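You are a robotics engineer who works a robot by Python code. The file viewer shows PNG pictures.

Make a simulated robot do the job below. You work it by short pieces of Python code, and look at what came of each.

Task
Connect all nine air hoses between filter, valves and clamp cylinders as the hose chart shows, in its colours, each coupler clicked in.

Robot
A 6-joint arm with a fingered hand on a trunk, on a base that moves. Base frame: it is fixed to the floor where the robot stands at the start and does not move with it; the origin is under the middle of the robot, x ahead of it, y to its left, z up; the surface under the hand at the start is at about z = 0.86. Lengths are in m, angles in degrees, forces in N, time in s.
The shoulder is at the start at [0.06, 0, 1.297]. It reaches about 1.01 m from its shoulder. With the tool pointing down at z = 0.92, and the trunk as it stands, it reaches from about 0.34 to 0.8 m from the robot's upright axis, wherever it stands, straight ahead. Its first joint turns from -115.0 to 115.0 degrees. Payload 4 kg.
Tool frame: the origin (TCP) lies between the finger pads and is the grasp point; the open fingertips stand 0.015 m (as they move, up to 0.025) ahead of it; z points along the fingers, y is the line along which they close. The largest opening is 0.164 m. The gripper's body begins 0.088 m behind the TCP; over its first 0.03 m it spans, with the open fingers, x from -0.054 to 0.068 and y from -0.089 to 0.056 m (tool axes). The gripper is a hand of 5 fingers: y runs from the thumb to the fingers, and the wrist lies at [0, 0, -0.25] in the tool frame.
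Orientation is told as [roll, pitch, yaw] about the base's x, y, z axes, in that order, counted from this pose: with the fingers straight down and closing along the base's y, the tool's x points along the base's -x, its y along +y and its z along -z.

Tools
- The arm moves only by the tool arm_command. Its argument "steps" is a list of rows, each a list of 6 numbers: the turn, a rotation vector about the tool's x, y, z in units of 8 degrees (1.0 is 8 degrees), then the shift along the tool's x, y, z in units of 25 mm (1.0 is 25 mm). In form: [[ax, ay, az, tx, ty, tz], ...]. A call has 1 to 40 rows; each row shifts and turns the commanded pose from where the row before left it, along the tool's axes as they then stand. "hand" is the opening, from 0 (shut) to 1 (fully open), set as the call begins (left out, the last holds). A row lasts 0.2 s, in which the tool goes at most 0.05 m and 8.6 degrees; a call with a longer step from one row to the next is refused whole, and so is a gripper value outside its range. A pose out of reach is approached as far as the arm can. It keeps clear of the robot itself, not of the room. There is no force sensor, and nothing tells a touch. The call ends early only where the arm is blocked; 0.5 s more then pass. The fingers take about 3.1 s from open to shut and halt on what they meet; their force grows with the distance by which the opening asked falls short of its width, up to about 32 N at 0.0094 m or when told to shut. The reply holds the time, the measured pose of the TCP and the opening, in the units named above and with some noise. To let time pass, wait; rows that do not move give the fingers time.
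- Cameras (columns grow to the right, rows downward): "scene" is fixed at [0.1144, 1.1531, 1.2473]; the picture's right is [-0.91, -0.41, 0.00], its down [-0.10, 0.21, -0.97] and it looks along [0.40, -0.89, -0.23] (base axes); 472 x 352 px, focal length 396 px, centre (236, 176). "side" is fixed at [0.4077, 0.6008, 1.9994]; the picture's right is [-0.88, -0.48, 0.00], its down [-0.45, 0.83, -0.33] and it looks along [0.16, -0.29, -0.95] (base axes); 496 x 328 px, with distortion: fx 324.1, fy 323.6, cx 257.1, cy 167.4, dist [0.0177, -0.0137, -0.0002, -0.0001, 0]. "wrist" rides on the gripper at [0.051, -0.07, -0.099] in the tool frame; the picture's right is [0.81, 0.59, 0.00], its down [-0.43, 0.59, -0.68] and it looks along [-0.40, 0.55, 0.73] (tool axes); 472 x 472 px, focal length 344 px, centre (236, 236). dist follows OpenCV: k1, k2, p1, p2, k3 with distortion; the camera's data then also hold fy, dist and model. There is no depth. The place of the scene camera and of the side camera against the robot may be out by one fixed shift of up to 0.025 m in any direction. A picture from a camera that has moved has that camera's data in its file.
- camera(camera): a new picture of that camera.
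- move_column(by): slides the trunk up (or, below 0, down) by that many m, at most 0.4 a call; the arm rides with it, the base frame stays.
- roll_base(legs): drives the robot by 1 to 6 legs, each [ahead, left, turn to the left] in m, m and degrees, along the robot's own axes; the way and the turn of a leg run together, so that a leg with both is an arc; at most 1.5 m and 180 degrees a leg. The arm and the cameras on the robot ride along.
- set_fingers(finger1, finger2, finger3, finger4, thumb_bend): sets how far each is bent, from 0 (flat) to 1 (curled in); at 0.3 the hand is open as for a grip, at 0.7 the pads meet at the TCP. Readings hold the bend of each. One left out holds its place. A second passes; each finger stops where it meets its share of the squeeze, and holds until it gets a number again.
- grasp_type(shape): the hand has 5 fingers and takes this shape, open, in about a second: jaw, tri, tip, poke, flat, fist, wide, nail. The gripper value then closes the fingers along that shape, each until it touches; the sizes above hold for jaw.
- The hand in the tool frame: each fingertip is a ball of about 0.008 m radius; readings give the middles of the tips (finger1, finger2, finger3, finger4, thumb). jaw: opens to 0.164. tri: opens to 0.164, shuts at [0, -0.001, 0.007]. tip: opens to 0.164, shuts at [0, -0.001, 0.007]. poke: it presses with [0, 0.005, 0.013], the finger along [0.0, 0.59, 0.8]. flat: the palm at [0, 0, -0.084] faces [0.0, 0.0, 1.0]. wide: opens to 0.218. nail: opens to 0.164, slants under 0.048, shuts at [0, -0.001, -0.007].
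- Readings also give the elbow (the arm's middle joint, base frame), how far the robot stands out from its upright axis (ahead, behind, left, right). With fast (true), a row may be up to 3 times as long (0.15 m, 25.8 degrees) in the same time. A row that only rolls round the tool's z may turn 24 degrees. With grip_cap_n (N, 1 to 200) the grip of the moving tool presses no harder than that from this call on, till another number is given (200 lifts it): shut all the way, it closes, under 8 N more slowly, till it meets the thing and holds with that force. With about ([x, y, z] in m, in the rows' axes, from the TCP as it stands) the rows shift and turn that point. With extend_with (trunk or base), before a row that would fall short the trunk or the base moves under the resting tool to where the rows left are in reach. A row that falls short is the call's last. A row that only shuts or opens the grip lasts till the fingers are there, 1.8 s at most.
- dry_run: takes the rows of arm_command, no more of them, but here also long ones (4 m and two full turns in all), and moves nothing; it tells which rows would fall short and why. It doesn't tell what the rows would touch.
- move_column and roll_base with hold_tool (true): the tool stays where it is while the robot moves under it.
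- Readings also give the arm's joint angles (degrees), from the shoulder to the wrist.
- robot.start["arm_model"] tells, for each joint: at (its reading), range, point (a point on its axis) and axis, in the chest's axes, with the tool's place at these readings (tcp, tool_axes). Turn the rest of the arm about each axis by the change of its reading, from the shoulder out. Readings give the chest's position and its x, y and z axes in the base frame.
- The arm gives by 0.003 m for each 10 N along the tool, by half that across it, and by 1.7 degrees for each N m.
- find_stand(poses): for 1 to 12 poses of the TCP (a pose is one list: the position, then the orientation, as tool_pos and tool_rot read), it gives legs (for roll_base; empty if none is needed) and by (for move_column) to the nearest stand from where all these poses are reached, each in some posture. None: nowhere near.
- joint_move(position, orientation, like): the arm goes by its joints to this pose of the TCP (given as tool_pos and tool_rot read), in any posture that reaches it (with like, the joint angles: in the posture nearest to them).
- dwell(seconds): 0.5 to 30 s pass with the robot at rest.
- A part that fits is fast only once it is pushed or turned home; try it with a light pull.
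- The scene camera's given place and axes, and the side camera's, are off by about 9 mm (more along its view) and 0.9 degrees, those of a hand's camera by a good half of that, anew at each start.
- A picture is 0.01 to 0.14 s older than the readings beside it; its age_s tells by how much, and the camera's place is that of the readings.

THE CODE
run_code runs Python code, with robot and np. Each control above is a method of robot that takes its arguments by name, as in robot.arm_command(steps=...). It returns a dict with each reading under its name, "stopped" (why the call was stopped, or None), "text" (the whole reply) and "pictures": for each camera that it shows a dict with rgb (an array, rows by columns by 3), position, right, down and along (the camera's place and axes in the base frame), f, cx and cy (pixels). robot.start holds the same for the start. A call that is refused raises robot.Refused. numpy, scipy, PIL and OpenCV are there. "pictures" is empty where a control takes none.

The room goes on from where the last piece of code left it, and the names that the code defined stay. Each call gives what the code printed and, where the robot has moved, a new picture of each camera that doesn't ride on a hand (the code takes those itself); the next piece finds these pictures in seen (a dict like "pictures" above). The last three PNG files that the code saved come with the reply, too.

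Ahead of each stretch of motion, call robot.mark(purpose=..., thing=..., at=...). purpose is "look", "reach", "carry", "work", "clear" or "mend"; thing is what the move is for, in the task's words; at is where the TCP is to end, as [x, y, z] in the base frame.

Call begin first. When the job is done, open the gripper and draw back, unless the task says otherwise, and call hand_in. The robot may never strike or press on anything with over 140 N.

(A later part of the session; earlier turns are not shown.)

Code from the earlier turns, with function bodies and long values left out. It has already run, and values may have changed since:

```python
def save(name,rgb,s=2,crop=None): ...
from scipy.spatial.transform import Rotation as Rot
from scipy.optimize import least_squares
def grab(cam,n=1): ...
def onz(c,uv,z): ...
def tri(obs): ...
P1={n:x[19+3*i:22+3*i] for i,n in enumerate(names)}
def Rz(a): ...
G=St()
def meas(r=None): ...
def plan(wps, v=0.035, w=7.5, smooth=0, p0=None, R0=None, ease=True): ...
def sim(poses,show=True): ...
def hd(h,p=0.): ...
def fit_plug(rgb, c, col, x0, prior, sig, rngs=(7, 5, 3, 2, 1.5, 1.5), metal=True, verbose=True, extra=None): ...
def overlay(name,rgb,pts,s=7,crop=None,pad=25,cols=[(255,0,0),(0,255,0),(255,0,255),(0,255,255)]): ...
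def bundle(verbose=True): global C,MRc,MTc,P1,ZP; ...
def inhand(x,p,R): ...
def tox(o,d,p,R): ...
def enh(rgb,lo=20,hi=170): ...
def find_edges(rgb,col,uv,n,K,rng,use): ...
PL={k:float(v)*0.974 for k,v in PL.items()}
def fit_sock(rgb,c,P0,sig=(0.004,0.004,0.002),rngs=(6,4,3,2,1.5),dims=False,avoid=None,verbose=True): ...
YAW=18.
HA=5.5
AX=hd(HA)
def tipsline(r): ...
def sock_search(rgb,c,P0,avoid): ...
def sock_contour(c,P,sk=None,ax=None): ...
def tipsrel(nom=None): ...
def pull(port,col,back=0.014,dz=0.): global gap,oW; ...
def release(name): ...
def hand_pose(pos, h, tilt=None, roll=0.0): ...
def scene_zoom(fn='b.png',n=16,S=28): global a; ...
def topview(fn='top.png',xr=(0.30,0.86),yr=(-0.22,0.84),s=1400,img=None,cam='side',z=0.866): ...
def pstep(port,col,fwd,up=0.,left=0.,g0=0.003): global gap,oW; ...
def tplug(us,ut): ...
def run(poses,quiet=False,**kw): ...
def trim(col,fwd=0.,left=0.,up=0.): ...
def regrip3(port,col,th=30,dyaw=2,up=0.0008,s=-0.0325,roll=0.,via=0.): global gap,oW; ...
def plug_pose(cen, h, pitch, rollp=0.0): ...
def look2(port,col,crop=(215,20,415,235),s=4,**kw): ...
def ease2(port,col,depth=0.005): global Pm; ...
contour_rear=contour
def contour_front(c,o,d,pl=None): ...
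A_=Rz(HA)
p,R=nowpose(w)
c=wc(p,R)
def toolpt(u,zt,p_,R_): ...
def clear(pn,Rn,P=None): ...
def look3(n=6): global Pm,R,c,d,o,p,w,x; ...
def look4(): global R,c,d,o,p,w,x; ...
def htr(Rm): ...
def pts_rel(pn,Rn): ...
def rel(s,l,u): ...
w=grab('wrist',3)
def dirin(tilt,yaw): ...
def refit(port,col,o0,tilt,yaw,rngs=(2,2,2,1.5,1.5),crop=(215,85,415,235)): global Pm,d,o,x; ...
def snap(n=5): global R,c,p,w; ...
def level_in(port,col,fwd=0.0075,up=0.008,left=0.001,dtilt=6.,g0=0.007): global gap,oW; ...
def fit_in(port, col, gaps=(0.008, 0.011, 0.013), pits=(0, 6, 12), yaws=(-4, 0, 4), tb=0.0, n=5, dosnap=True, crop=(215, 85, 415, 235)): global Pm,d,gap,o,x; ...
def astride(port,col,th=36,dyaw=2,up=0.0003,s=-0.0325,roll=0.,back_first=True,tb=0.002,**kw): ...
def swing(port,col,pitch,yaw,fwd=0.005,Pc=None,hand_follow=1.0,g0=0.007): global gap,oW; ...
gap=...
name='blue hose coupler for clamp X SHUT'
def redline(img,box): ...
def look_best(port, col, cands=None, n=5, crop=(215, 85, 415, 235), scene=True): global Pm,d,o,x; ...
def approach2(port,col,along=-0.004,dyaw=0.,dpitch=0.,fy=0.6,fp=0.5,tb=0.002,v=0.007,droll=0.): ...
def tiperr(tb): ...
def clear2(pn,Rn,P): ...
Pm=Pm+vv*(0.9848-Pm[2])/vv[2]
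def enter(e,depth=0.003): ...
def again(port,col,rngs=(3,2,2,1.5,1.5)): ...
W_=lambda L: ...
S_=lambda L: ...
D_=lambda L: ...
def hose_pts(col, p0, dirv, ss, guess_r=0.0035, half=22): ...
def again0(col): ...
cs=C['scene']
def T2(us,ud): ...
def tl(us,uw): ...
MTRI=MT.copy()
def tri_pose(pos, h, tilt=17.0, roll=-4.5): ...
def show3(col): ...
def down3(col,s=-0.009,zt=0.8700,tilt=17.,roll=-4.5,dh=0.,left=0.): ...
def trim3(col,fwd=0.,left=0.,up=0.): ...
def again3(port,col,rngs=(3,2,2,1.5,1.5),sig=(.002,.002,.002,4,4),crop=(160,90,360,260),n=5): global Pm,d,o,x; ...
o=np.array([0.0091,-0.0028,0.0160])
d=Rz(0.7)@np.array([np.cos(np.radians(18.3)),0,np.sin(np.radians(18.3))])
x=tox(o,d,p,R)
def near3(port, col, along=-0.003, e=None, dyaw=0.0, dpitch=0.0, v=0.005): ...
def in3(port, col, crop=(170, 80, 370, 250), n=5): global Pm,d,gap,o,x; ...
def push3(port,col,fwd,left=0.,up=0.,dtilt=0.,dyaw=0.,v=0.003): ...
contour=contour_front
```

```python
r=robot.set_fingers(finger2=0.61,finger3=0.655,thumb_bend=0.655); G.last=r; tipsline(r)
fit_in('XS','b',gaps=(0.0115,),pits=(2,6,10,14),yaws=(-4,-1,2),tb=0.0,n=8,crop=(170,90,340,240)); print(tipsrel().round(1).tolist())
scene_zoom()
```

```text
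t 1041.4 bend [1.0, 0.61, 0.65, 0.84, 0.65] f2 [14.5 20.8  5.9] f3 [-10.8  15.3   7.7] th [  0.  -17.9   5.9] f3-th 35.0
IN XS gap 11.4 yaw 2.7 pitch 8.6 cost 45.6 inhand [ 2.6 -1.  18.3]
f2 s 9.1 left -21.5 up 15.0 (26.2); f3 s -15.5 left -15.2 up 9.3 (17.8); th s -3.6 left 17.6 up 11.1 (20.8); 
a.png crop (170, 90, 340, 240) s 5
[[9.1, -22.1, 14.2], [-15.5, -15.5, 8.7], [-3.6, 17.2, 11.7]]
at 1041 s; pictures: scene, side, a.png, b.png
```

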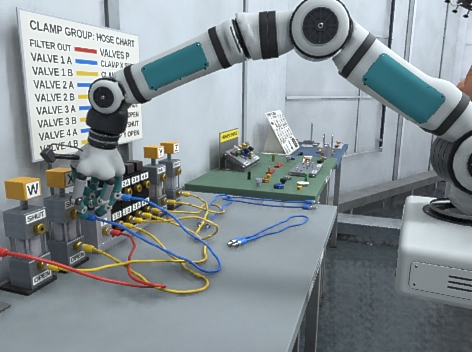

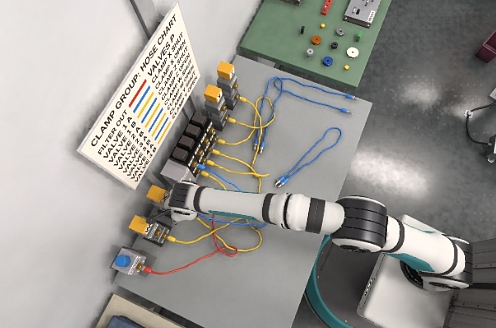

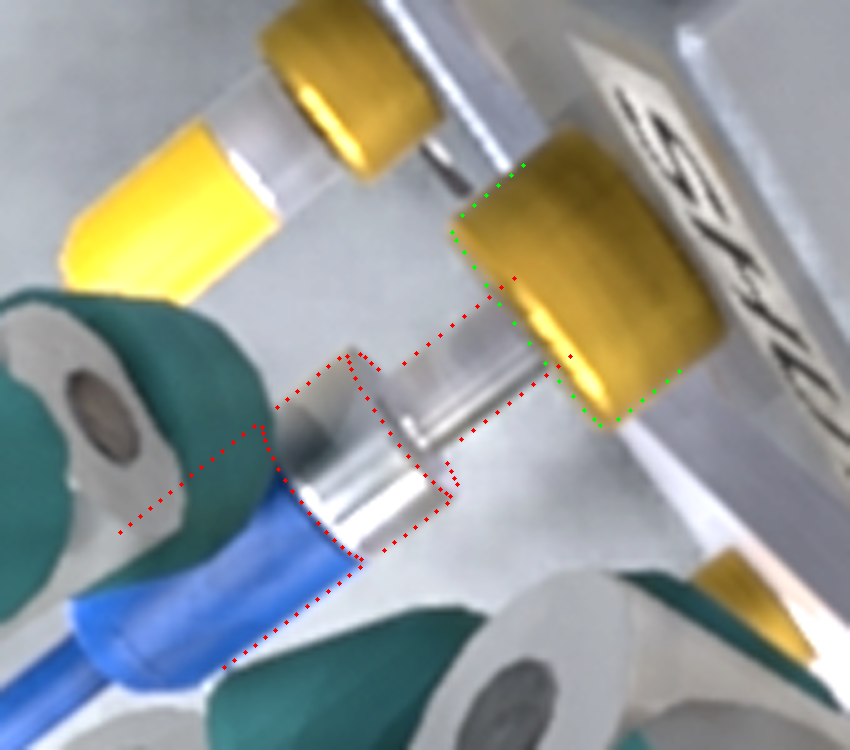

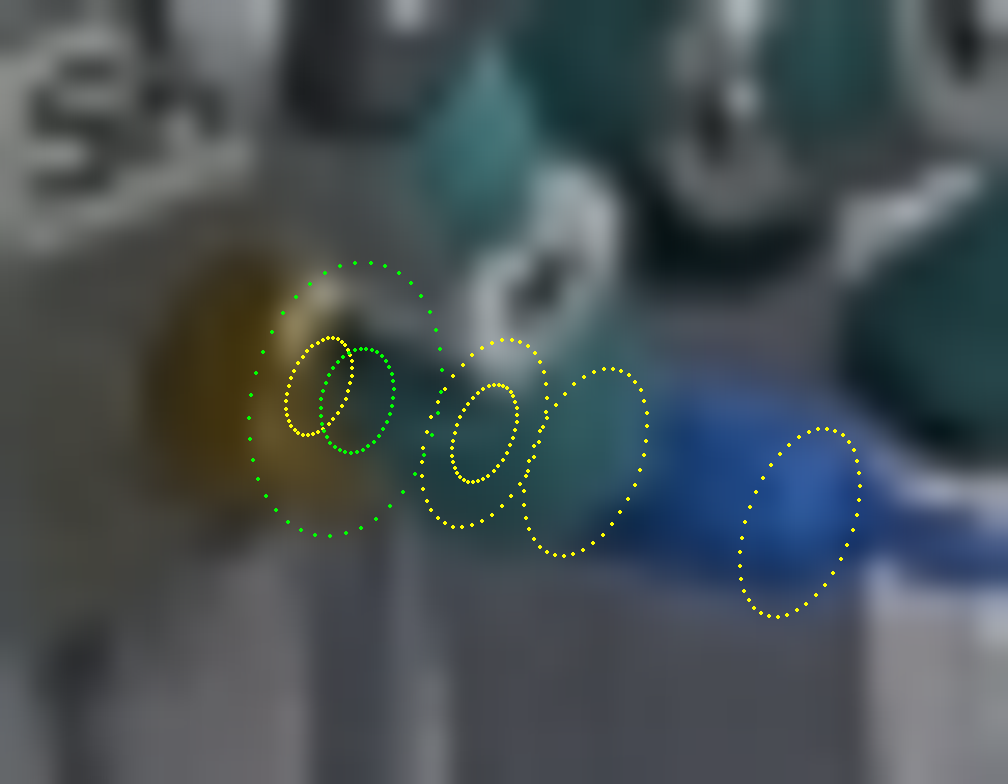

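```python
x=np.r_[Pm-(gap+PL['s_col'])*hd(HA+1.8,7.3),HA+1.8,7.3]
contour=contour_rear
astride('XS','b',th=35,dyaw=2,up=0.0,tb=0.001); print(tipsrel().round(1).tolist()); scene_zoom()
```

```text
move [-23.5  -1.1 -13.2]
t 1043.8 stopped None pos [0.7154, 0.52, 0.9847] err mm [ 2.5 -1.1 -0.6] deg [ 0.1 -0.1 -0.2] q [-17.3, 34.2, 0.0, 93.3, -15.2, 18.7, 93.4]
t 1043.8 bend [1.0, 0.61, 0.65, 0.84, 0.65] f2 [14.5 20.8  5.9] f3 [-10.8  15.3   7.7] th [  0.  -17.9   5.9] f3-th 35.0
IN XS gap 12.4 yaw 2.6 pitch 8.3 cost 24.0 inhand [26.4  8.3 21.2]
f2 s -13.3 left -15.7 up 10.4 (18.9); f3 s -35.5 left -18.7 up -2.6 (18.8); th s -36.8 left 16.2 up -1.0 (16.3); 
a.png crop (170, 80, 400, 240) s 5
[[-13.3, -15.8, 10.4], [-35.5, -18.7, -2.6], [-36.8, 16.2, -0.9]]
at 1044 s; pictures: scene, side, a.png, b.png
```

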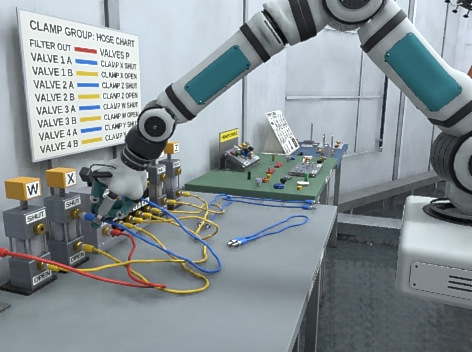

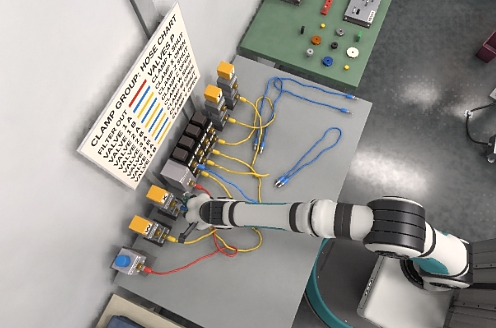

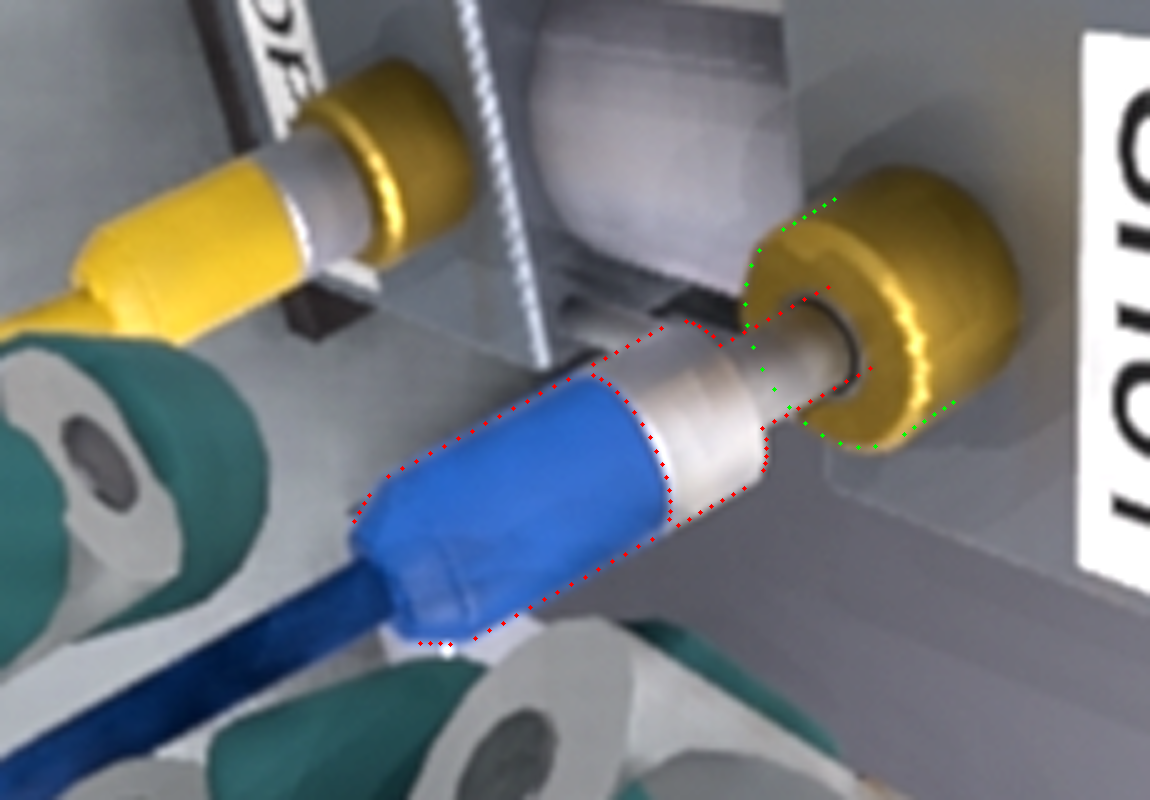

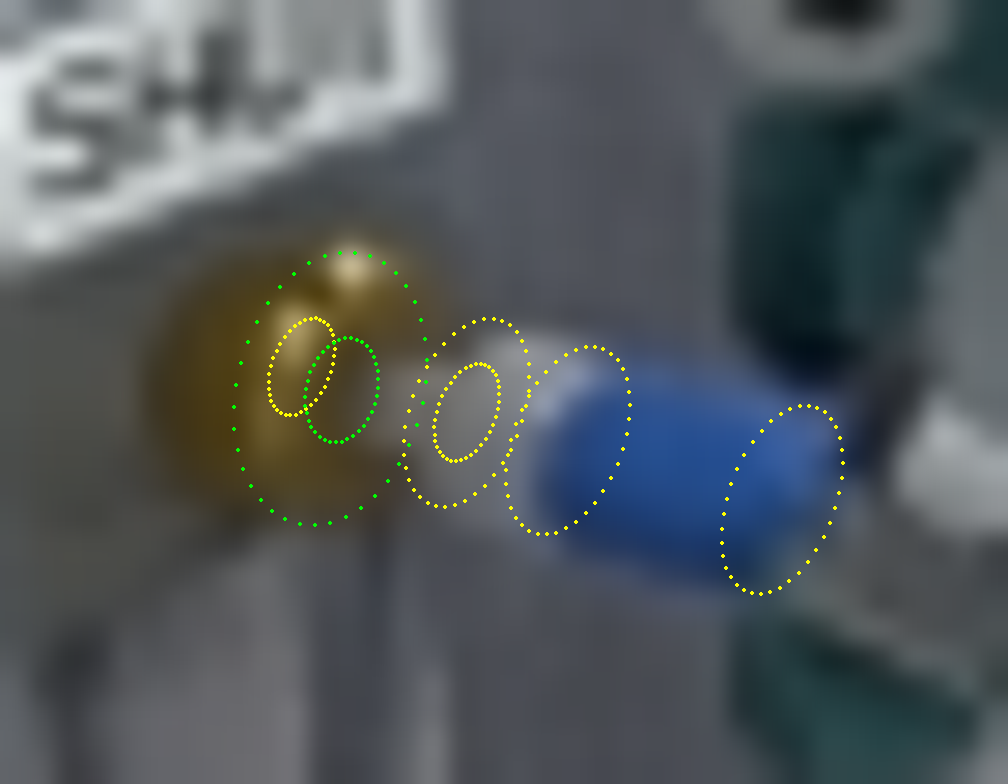

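```python
def trim_in(port,col,fwd=0.,left=0.,up=0.,tb=0.001):
    dd=hd(*x[3:]); lf=np.cross([0,0,1.],hd(x[3])); r=run(plan([(G.p+dd*fwd+lf*left+np.cross(dd,lf)*up,G.R,0.003)])); tipsline(r)
    fit_in(port,col,gaps=(gap,),pits=(x[4]-3,x[4]+3),yaws=(x[3]-HA,),tb=tb,crop=(170,80,400,240))
trim_in('XS','b',fwd=0.0037,left=0.001,up=0.0011)
```

```text
t 1044.6 stopped None pos [0.7194, 0.5208, 0.9862] err mm [ 3.2 -1.8 -0.8] deg [ 0.1 -0.1 -0.2] q [-17.3, 34.6, 0.0, 92.3, -15.0, 19.2, 93.2]
t 1044.6 bend [1.0, 0.61, 0.65, 0.84, 0.65] f2 [14.5 20.8  5.9] f3 [-10.8  15.3   7.7] th [  0.  -17.9   5.9] f3-th 35.0
IN XS gap 11.8 yaw 3.0 pitch 9.2 cost 33.8 inhand [21.9  8.7 21.3]
f2 s -9.5 left -13.9 up 12.5 (18.7); f3 s -31.9 left -16.6 up -0.2 (16.7); th s -33.0 left 18.3 up 1.4 (18.3); 
a.png crop (170, 80, 400, 240) s 5
at 1045 s; pictures: scene, side, a.png
```

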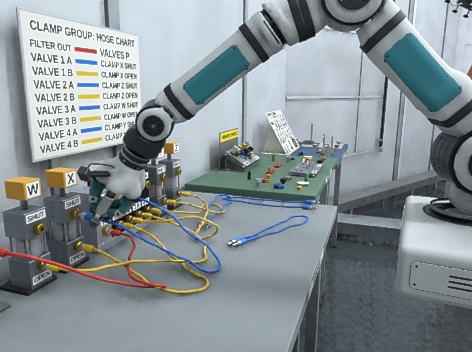

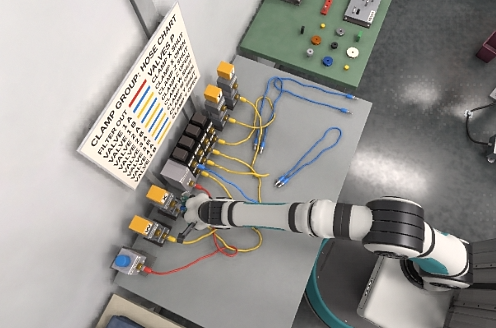

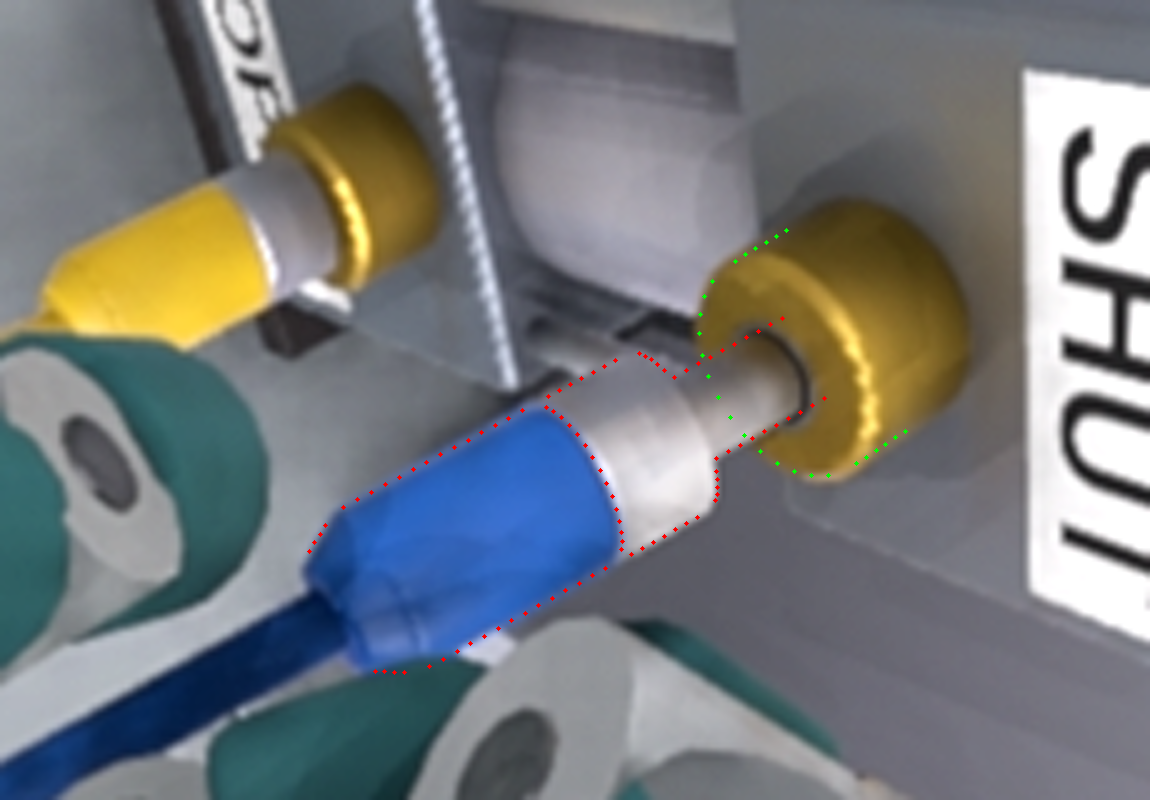

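```python
r=robot.set_fingers(finger3=0.712,thumb_bend=0.703); G.last=r; tipsline(r)
fit_in('XS','b',gaps=(gap,),pits=(x[4]-3,x[4]+3),yaws=(x[3]-HA,),tb=0.001,crop=(170,80,400,240))
```

```text
t 1045.8 bend [1.0, 0.61, 0.7, 0.84, 0.7] f2 [14.5 20.8  5.9] f3 [-6.2  5.8  6.3] th [  0.3 -11.9   8.3] f3-th 19.0
IN XS gap 12.6 yaw 1.9 pitch 7.0 cost 34.2 inhand [21.6  8.  20.6]
f2 s -8.9 left -14.7 up 11.7 (18.8); f3 s -30.5 left -7.4 up 0.1 (7.4); th s -29.4 left 11.5 up -1.3 (11.6); 
a.png crop (170, 80, 400, 240) s 5
at 1046 s; pictures: scene, side, a.png
```

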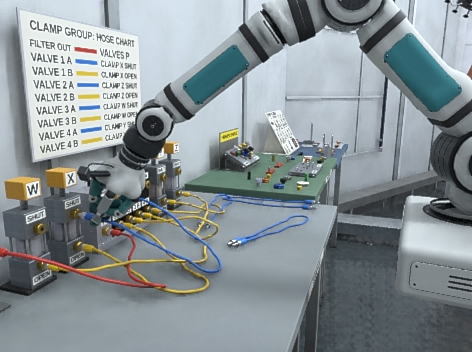

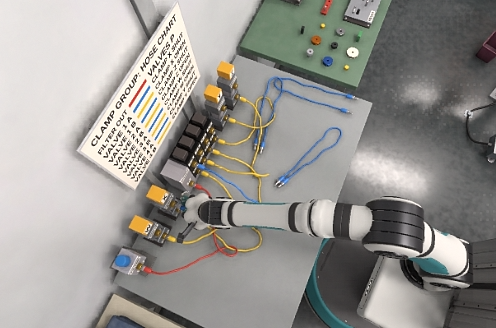

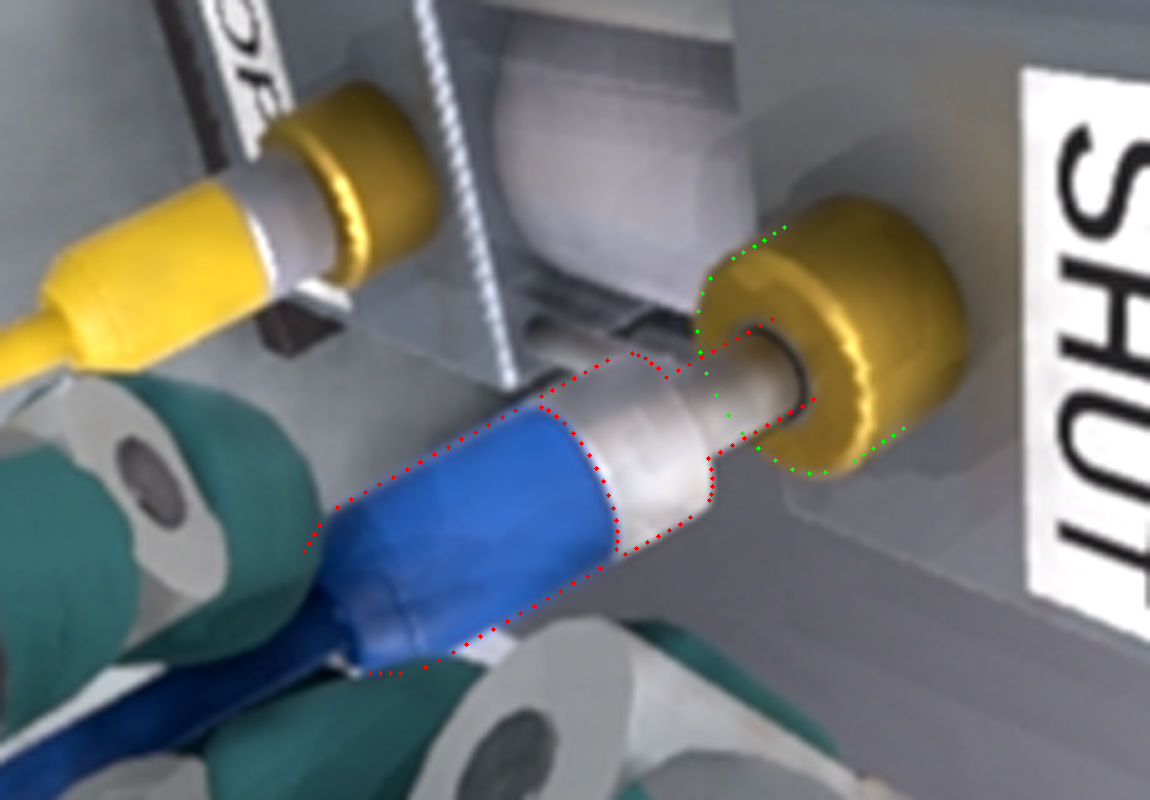

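```python
swing('XS','b',7.8,2.2,fwd=0.006,hand_follow=0.8)
```

```text
t 1047.5 stopped None pos [0.7246, 0.5256, 0.9942] err mm [2.2 0.5 0.3] deg [ 0.1 -0.1  0. ] q [-17.2, 37.1, 0.0, 84.6, -8.4, 30.5, 88.3]
t 1047.5 bend [1.0, 0.61, 0.7, 0.84, 0.7] f2 [14.5 20.8  5.9] f3 [-6.2  5.8  6.3] th [  0.3 -11.9   8.3] f3-th 19.0
SEAT XS collar gap 8.7 mm yaw -0.6 pitch -0.5 sock in tool [33.9 14.  30.6] plug in tool [20.4  7.6 20.6] n 56
f2 s -7.8 left -14.7 up 12.1 (19.1); f3 s -29.3 left -7.8 up 0.1 (7.8); th s -28.5 left 11.1 up -1.3 (11.2); 
lag -2.2
at 1047 s; pictures: scene, side, a.png, b.png
```

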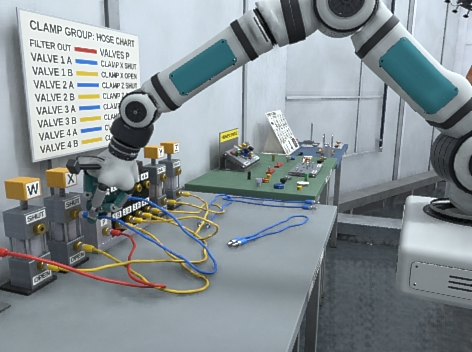

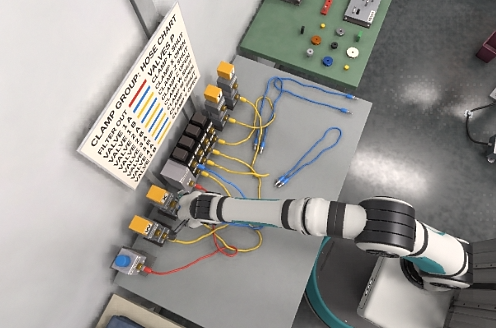

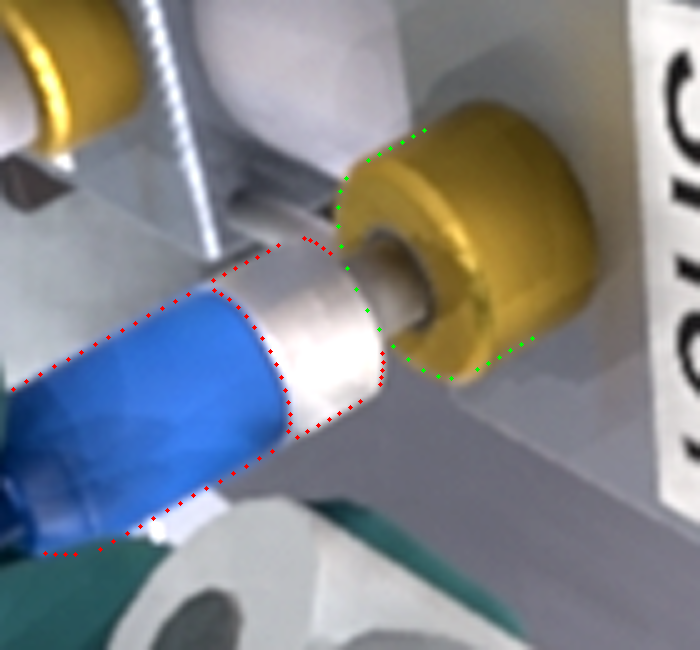

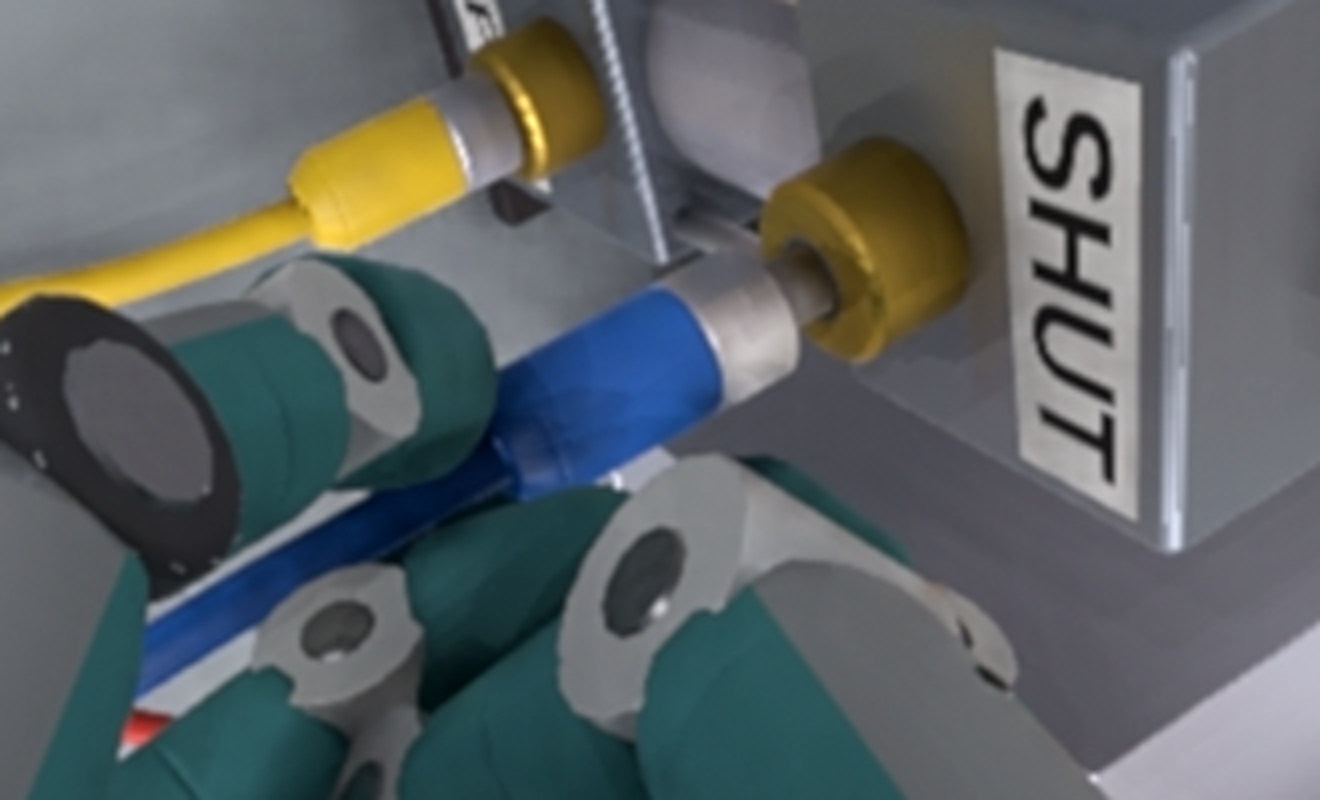

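```python
pstep('XS','b',0.013,up=0.0002,left=-0.0003,g0=0.001)
```

```text
t 1049.0 stopped None pos [0.7332, 0.5251, 0.9918] err mm [-2.2 -1.  -2.3] deg [-0.1  0.3 -0.1] q [-16.9, 39.0, 0.0, 81.6, -7.7, 32.1, 87.3]
t 1049.0 bend [1.0, 0.61, 0.69, 0.84, 0.71] f2 [14.5 20.8  5.9] f3 [-6.2  7.4  6.6] th [ 0.2 -9.4  9. ] f3-th 18.1
SEAT XS collar gap 0.9 mm yaw 0.3 pitch -0.5 sock in tool [26.8 11.3 25.1] plug in tool [19.5  7.8 19. ] n 50
f2 s -6.5 left -14.1 up 11.2 (18.0); f3 s -27.3 left -8.4 up -0.8 (8.4); th s -25.9 left 9.6 up -2.4 (10.0); 
lag 2.3
at 1049 s; pictures: scene, side, a.png, b.png
```

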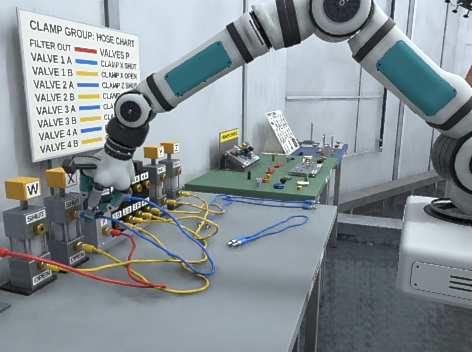

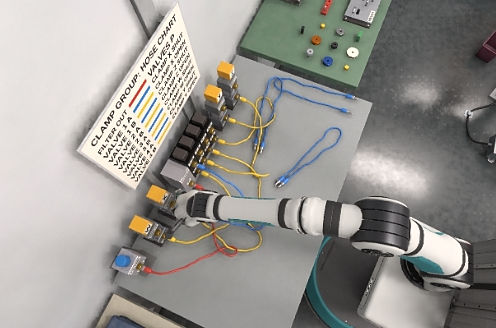

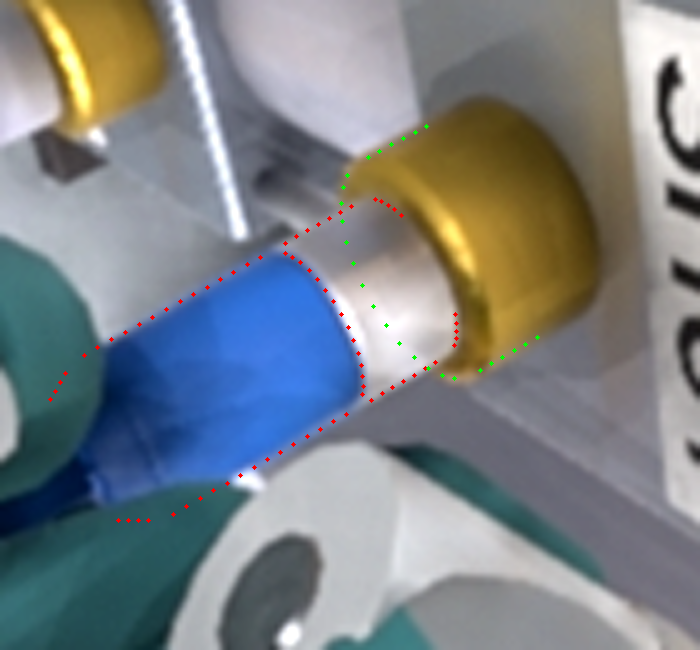

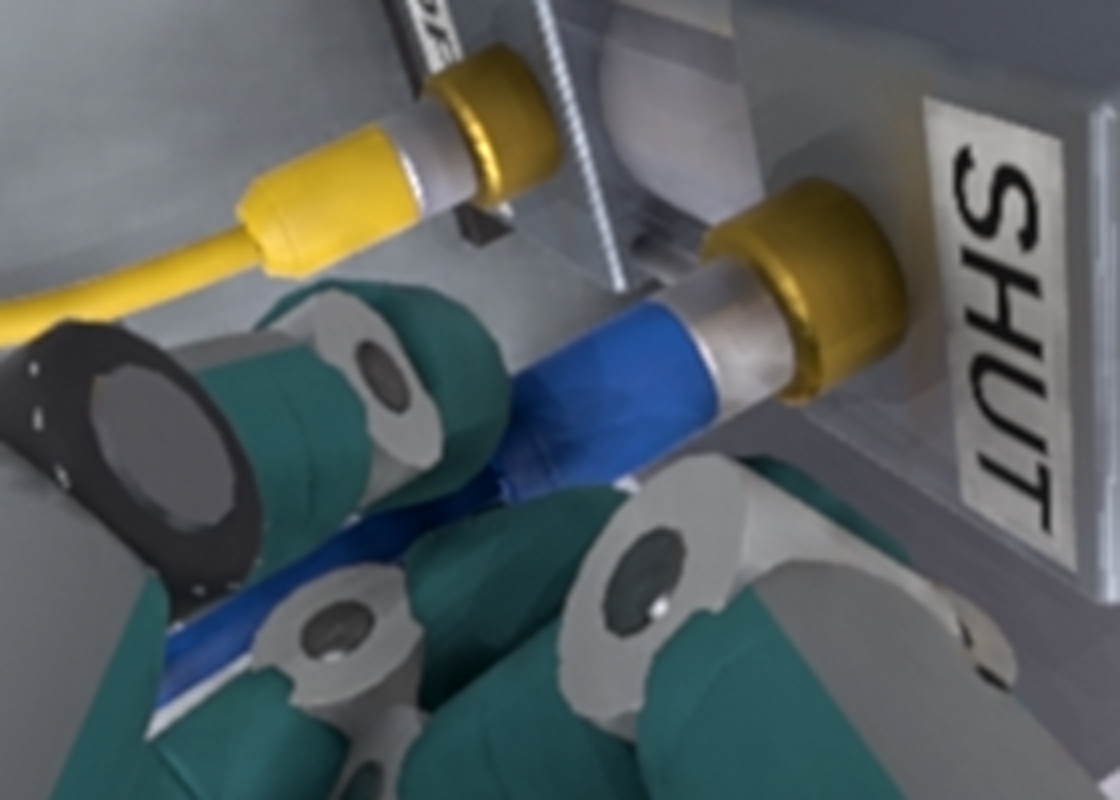

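```python
im=pull('XS','b',back=0.0125); print('lag %.1f'%((G.p-meas()[0])@AX*1e3))
```

```text
t 1050.2 stopped None pos [0.7274, 0.5249, 0.9932] err mm [ 4.4  0.  -0.9] deg [ 0.  -0.4 -0.2] q [-17.1, 37.2, 0.0, 84.5, -8.6, 30.1, 88.4]
t 1050.2 bend [1.0, 0.61, 0.69, 0.84, 0.7] f2 [14.5 20.8  5.9] f3 [-5.6  9.   7.1] th [-0.6 -9.9  6.6] f3-th 19.6
SEAT XS collar gap 1.0 mm yaw 0.3 pitch -0.7 sock in tool [31.2 13.  28.6] plug in tool [24.1  9.2 22.2] n 60
f2 s -12.4 left -14.4 up 11.5 (18.4); f3 s -31.8 left -9.9 up -0.7 (9.9); th s -33.6 left 9.6 up -0.8 (9.6); 
lag -4.4
at 1050 s; pictures: scene, side, a.png
```

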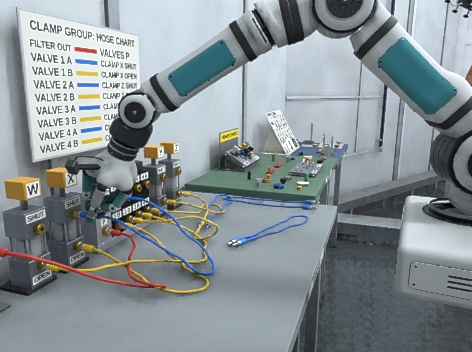

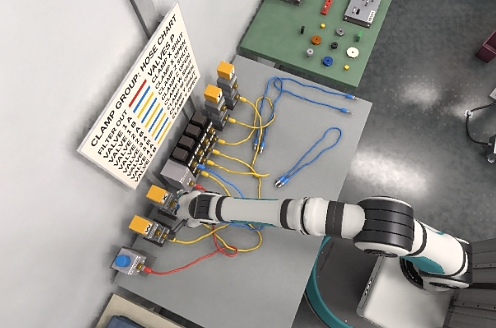

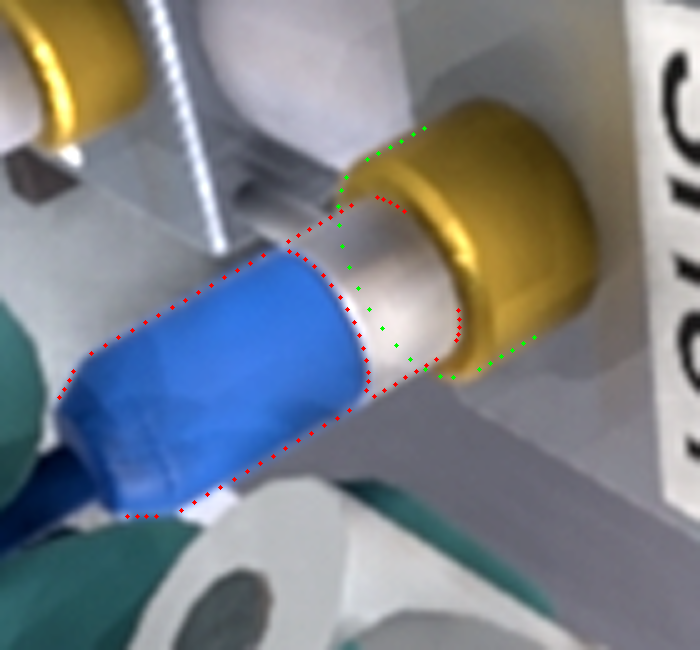

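```python
release(name)
topview(xr=(0.33,0.86),yr=(-0.22,0.46),s=2200); a=grab('scene',8); save('b.png',a['rgb'],8,(150,185,330,275))
```

```text
t 1051.3 bend [1.0, 0.61, 0.66, 0.84, 0.66] f2 [14.5 20.8  5.9] f3 [-9.3 13.6  7.3] th [ -0.6 -16.8   5.8] f3-th 31.7
at 1051 s; pictures: scene, side, top.png, b.png
```

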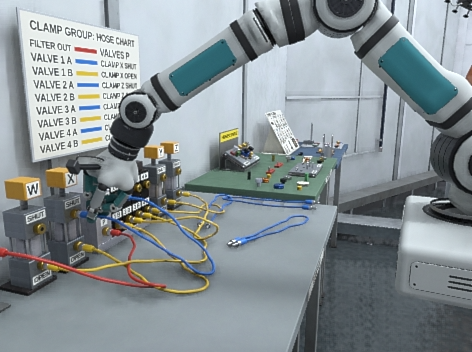

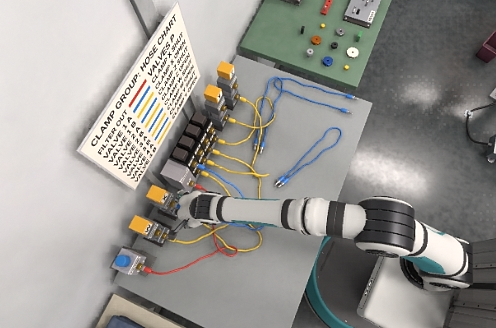

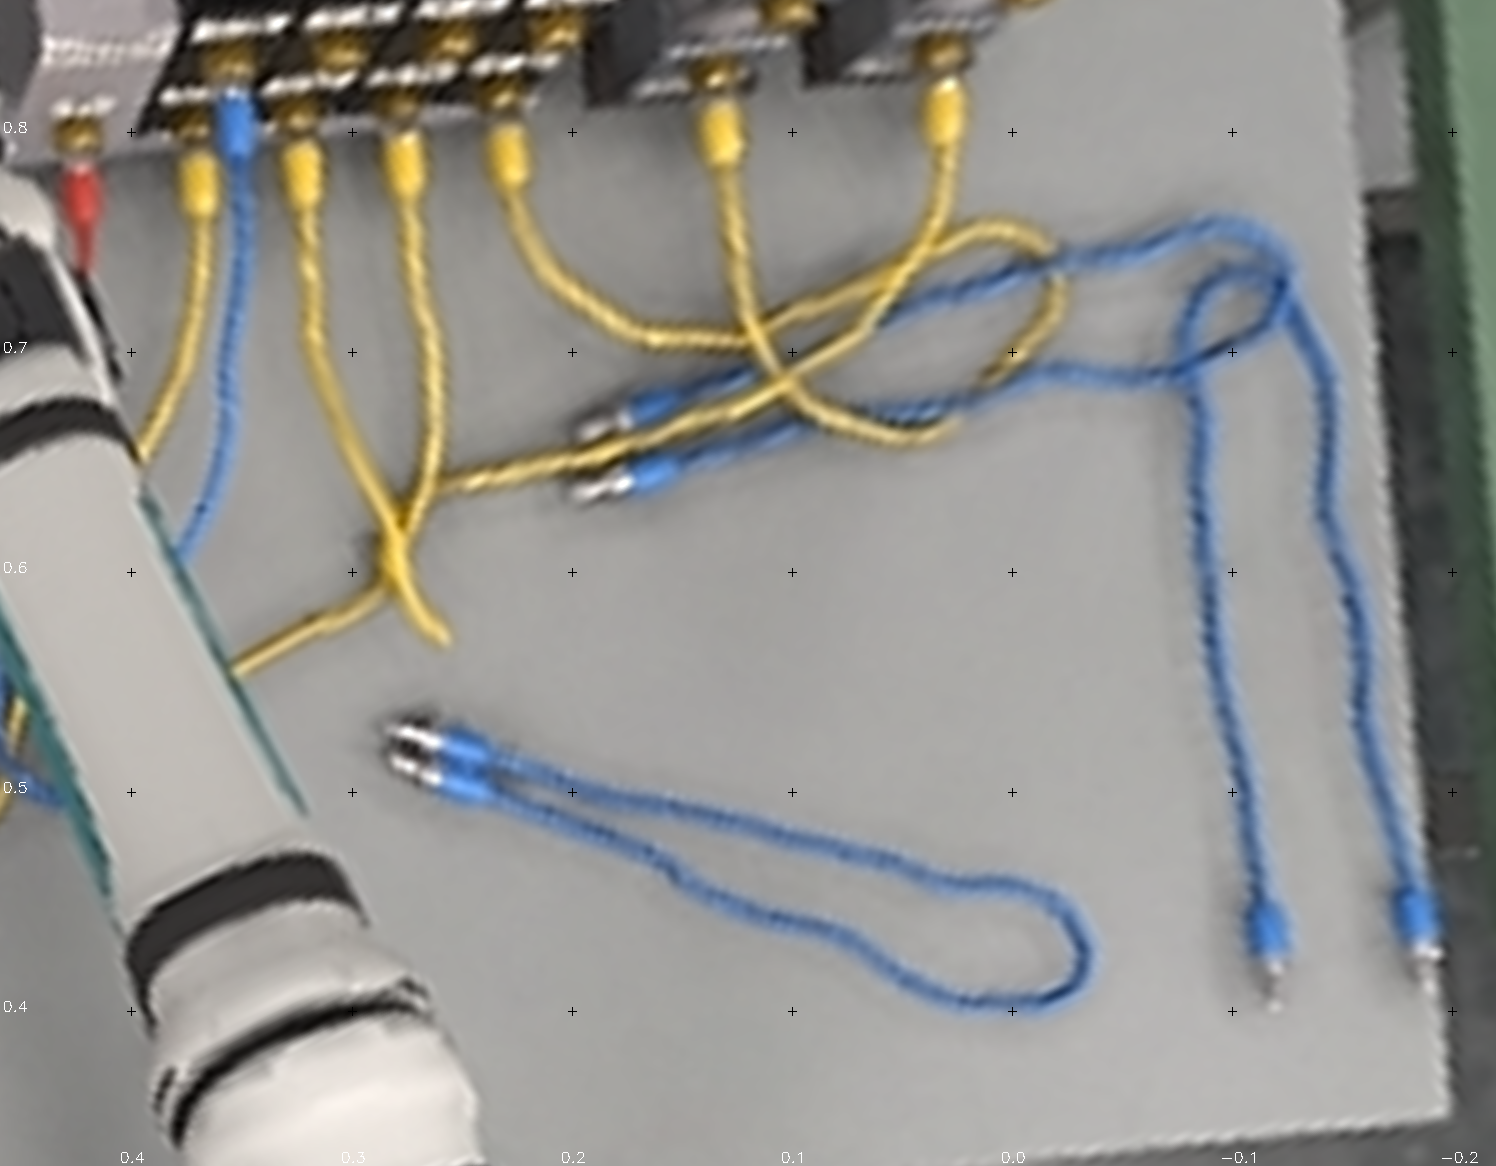

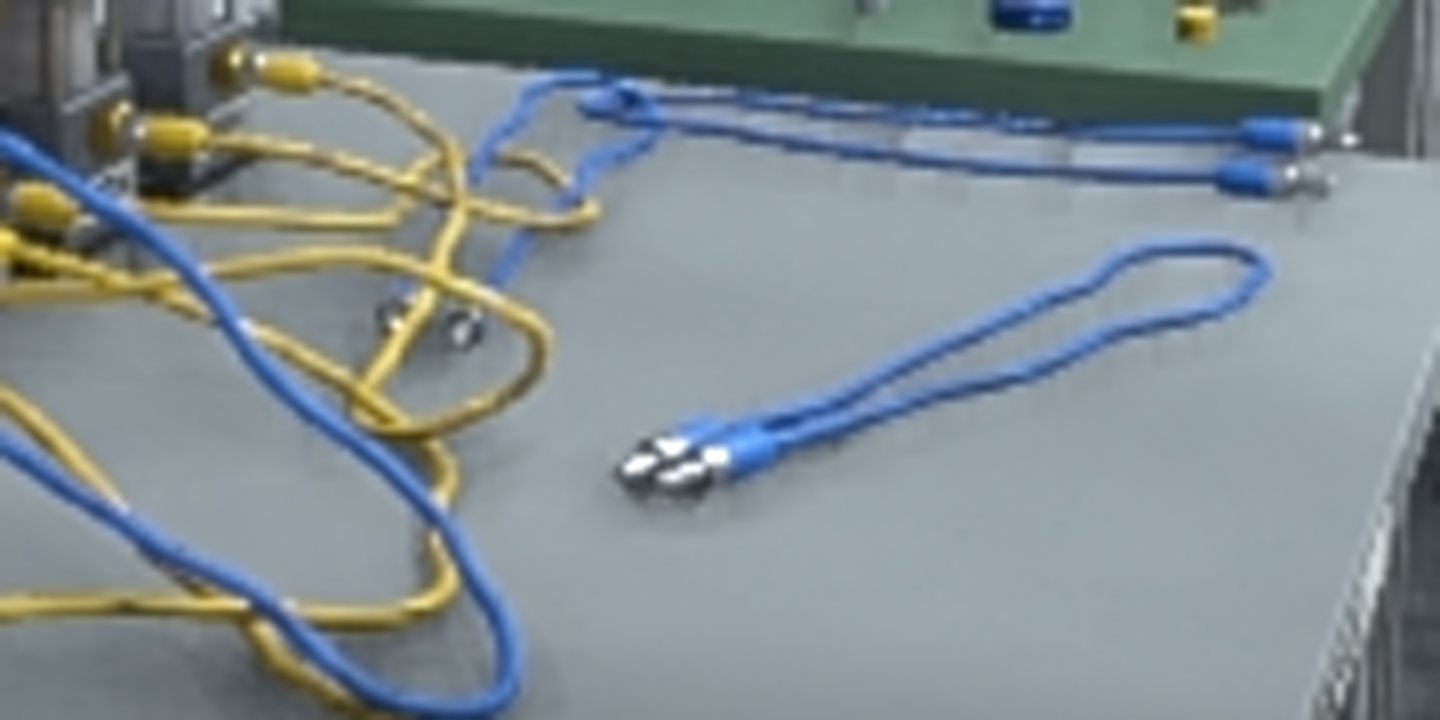

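```python
xa=tplug((467,747),(388,728)); xb=tplug((467,786),(390,757)); print(xa,xb)
name='blue hose coupler for valve 3A'
hv=tri_pose((xa[:3]+xb[:3])/2-0.012*hd(74)+[0,0,0.03],74,14,-2)
robot.mark(purpose='reach',thing=name,at=[float(v) for v in xa[:3]-0.009*hd(74)])
ps=plan([(G.p+[-0.008,0,0.03],G.R,0.012),(G.p+[-0.04,-0.015,0.06],G.R),hand_pose([0.58,0.37,1.04],40,24,0),tri_pose([0.505,0.265,0.985],68,16,-2),hv+(0.02,)],v=0.032,w=7,smooth=1.5)
sim(ps); r=run(ps); tipsline(r); snap(); save('a.png',w['rgb'],3,(90,20,400,300))
```

```text
[ 0.52314369  0.25890844  0.8685479  76.47683935  0.        ] [ 0.50678051  0.2584893   0.8685479  69.36245302  0.        ]
rows 21 min [-18.  14.   0.  85.  -9.  31. -18.] max [ 17.  37.   0. 115.  25.  47.  89.] end [ 17.  27.   0. 114.  22.  40. -18.] err 0.0 maxstep 14.3
t 1055.9 stopped None pos [0.516, 0.2447, 0.9037] err mm [ 3.3 -0.4 -1.7] deg [ 0.1  0.1 -0.2] q [16.6, 27.4, 0.0, 112.8, 22.3, 40.1, -17.9]
t 1055.9 bend [1.0, 0.61, 0.66, 0.84, 0.66] f2 [14.5 20.8  5.9] f3 [-9.3 13.6  7.3] th [ -0.1 -15.8   6.5] f3-th 30.8
at 1056 s; pictures: scene, side, a.png
```

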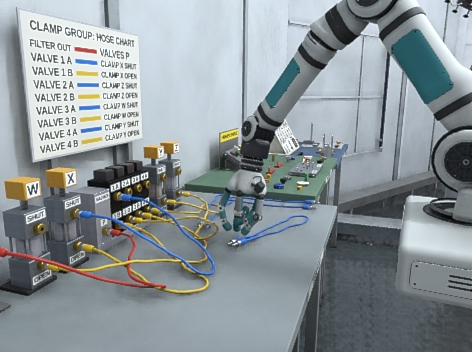

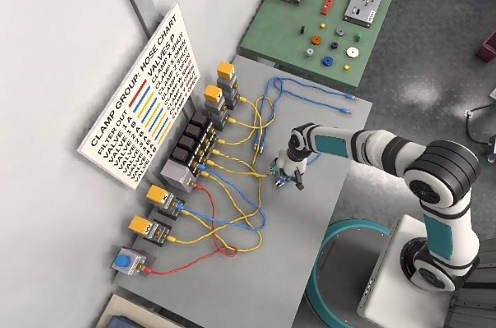

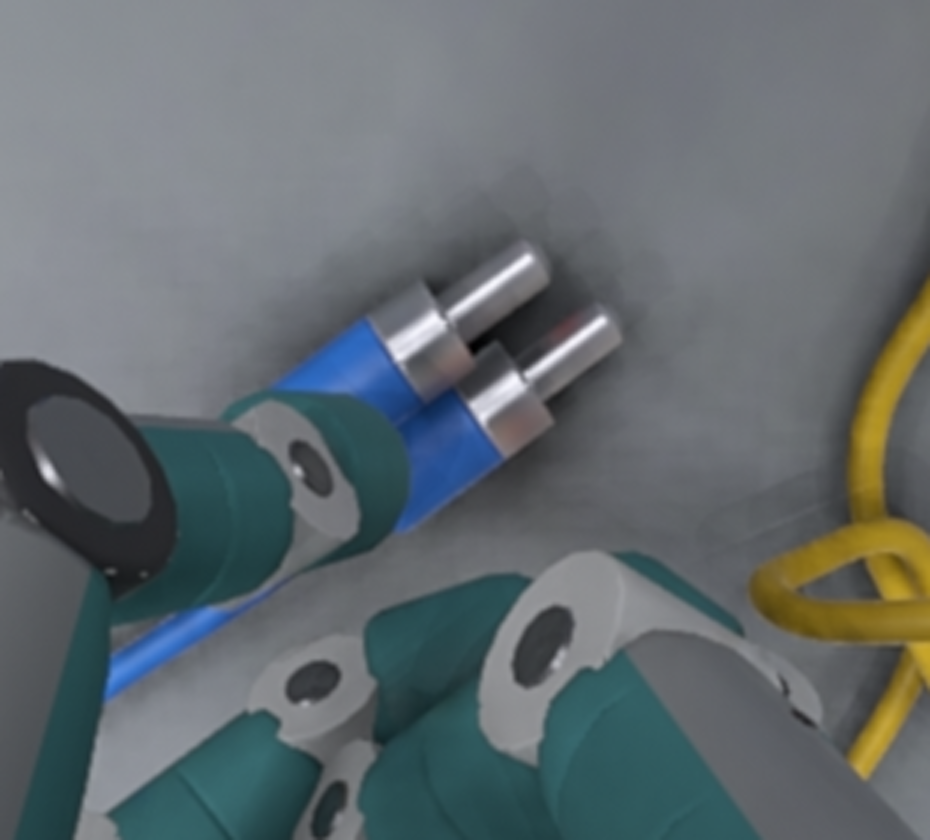

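```python
def fit_px(col,u0,ut,s=3.,off=(90,20),z=ZP,zs=0.001):
    q0=onz(c,np.array(u0)/s+off,z); q1=onz(c,np.array(ut)/s+off,z); h0=np.degrees(np.arctan2(*(q1-q0)[[1,0]])); x0=np.r_[q1-0.024*hd(h0),h0,0]
    return fit_plug(w['rgb'],c,col,x0,x0,np.array([.004,.004,zs,8,1.5]),rngs=(3,2,2,1.5,1.5))
xa=fit_px('b',(478,425),(612,322)); xb=fit_px('b',(393,362),(537,257))
overlay('a.png',w['rgb'],[contour(c,y[:3],hd(*y[3:]))[0] for y in (xa,xb)],s=5,crop=(150,70,340,230))
a=grab('scene',6); b=grab('side',6); save('b.png',a['rgb'],9,(170,190,290,265))
print('ring end',tri([(c,np.array([760,590])/3.+[90,20]),(cs,np.array([548,350])/8.+[150,185])]))
```

```text
fit [0.5234 0.2615 0.8692] [72.3 -0. ] {'s': (14, 0.02), 'f': (14, 0.12), 'h': (2, -0.04), 'c': (9, -0.28), 'n': (20, 0.1), 'e': (10, -0.15), 't': (6, 0.07)} sd [0.27 0.07 0.48 0.42 0.67]
fit [0.5077 0.262  0.8691] [69.7 -0. ] {'s': (13, -0.07), 'f': (15, 0.16), 'h': (0, None), 'c': (14, 0.29), 'n': (20, 0.15), 'e': (10, -0.37), 't': (7, -0.03)} sd [0.2  0.06 0.52 0.32 0.89]
a.png crop (150, 70, 340, 230) s 5
ring end [0.56269137 0.26922253 0.89871413]
at 1056 s; pictures: a.png, b.png
```

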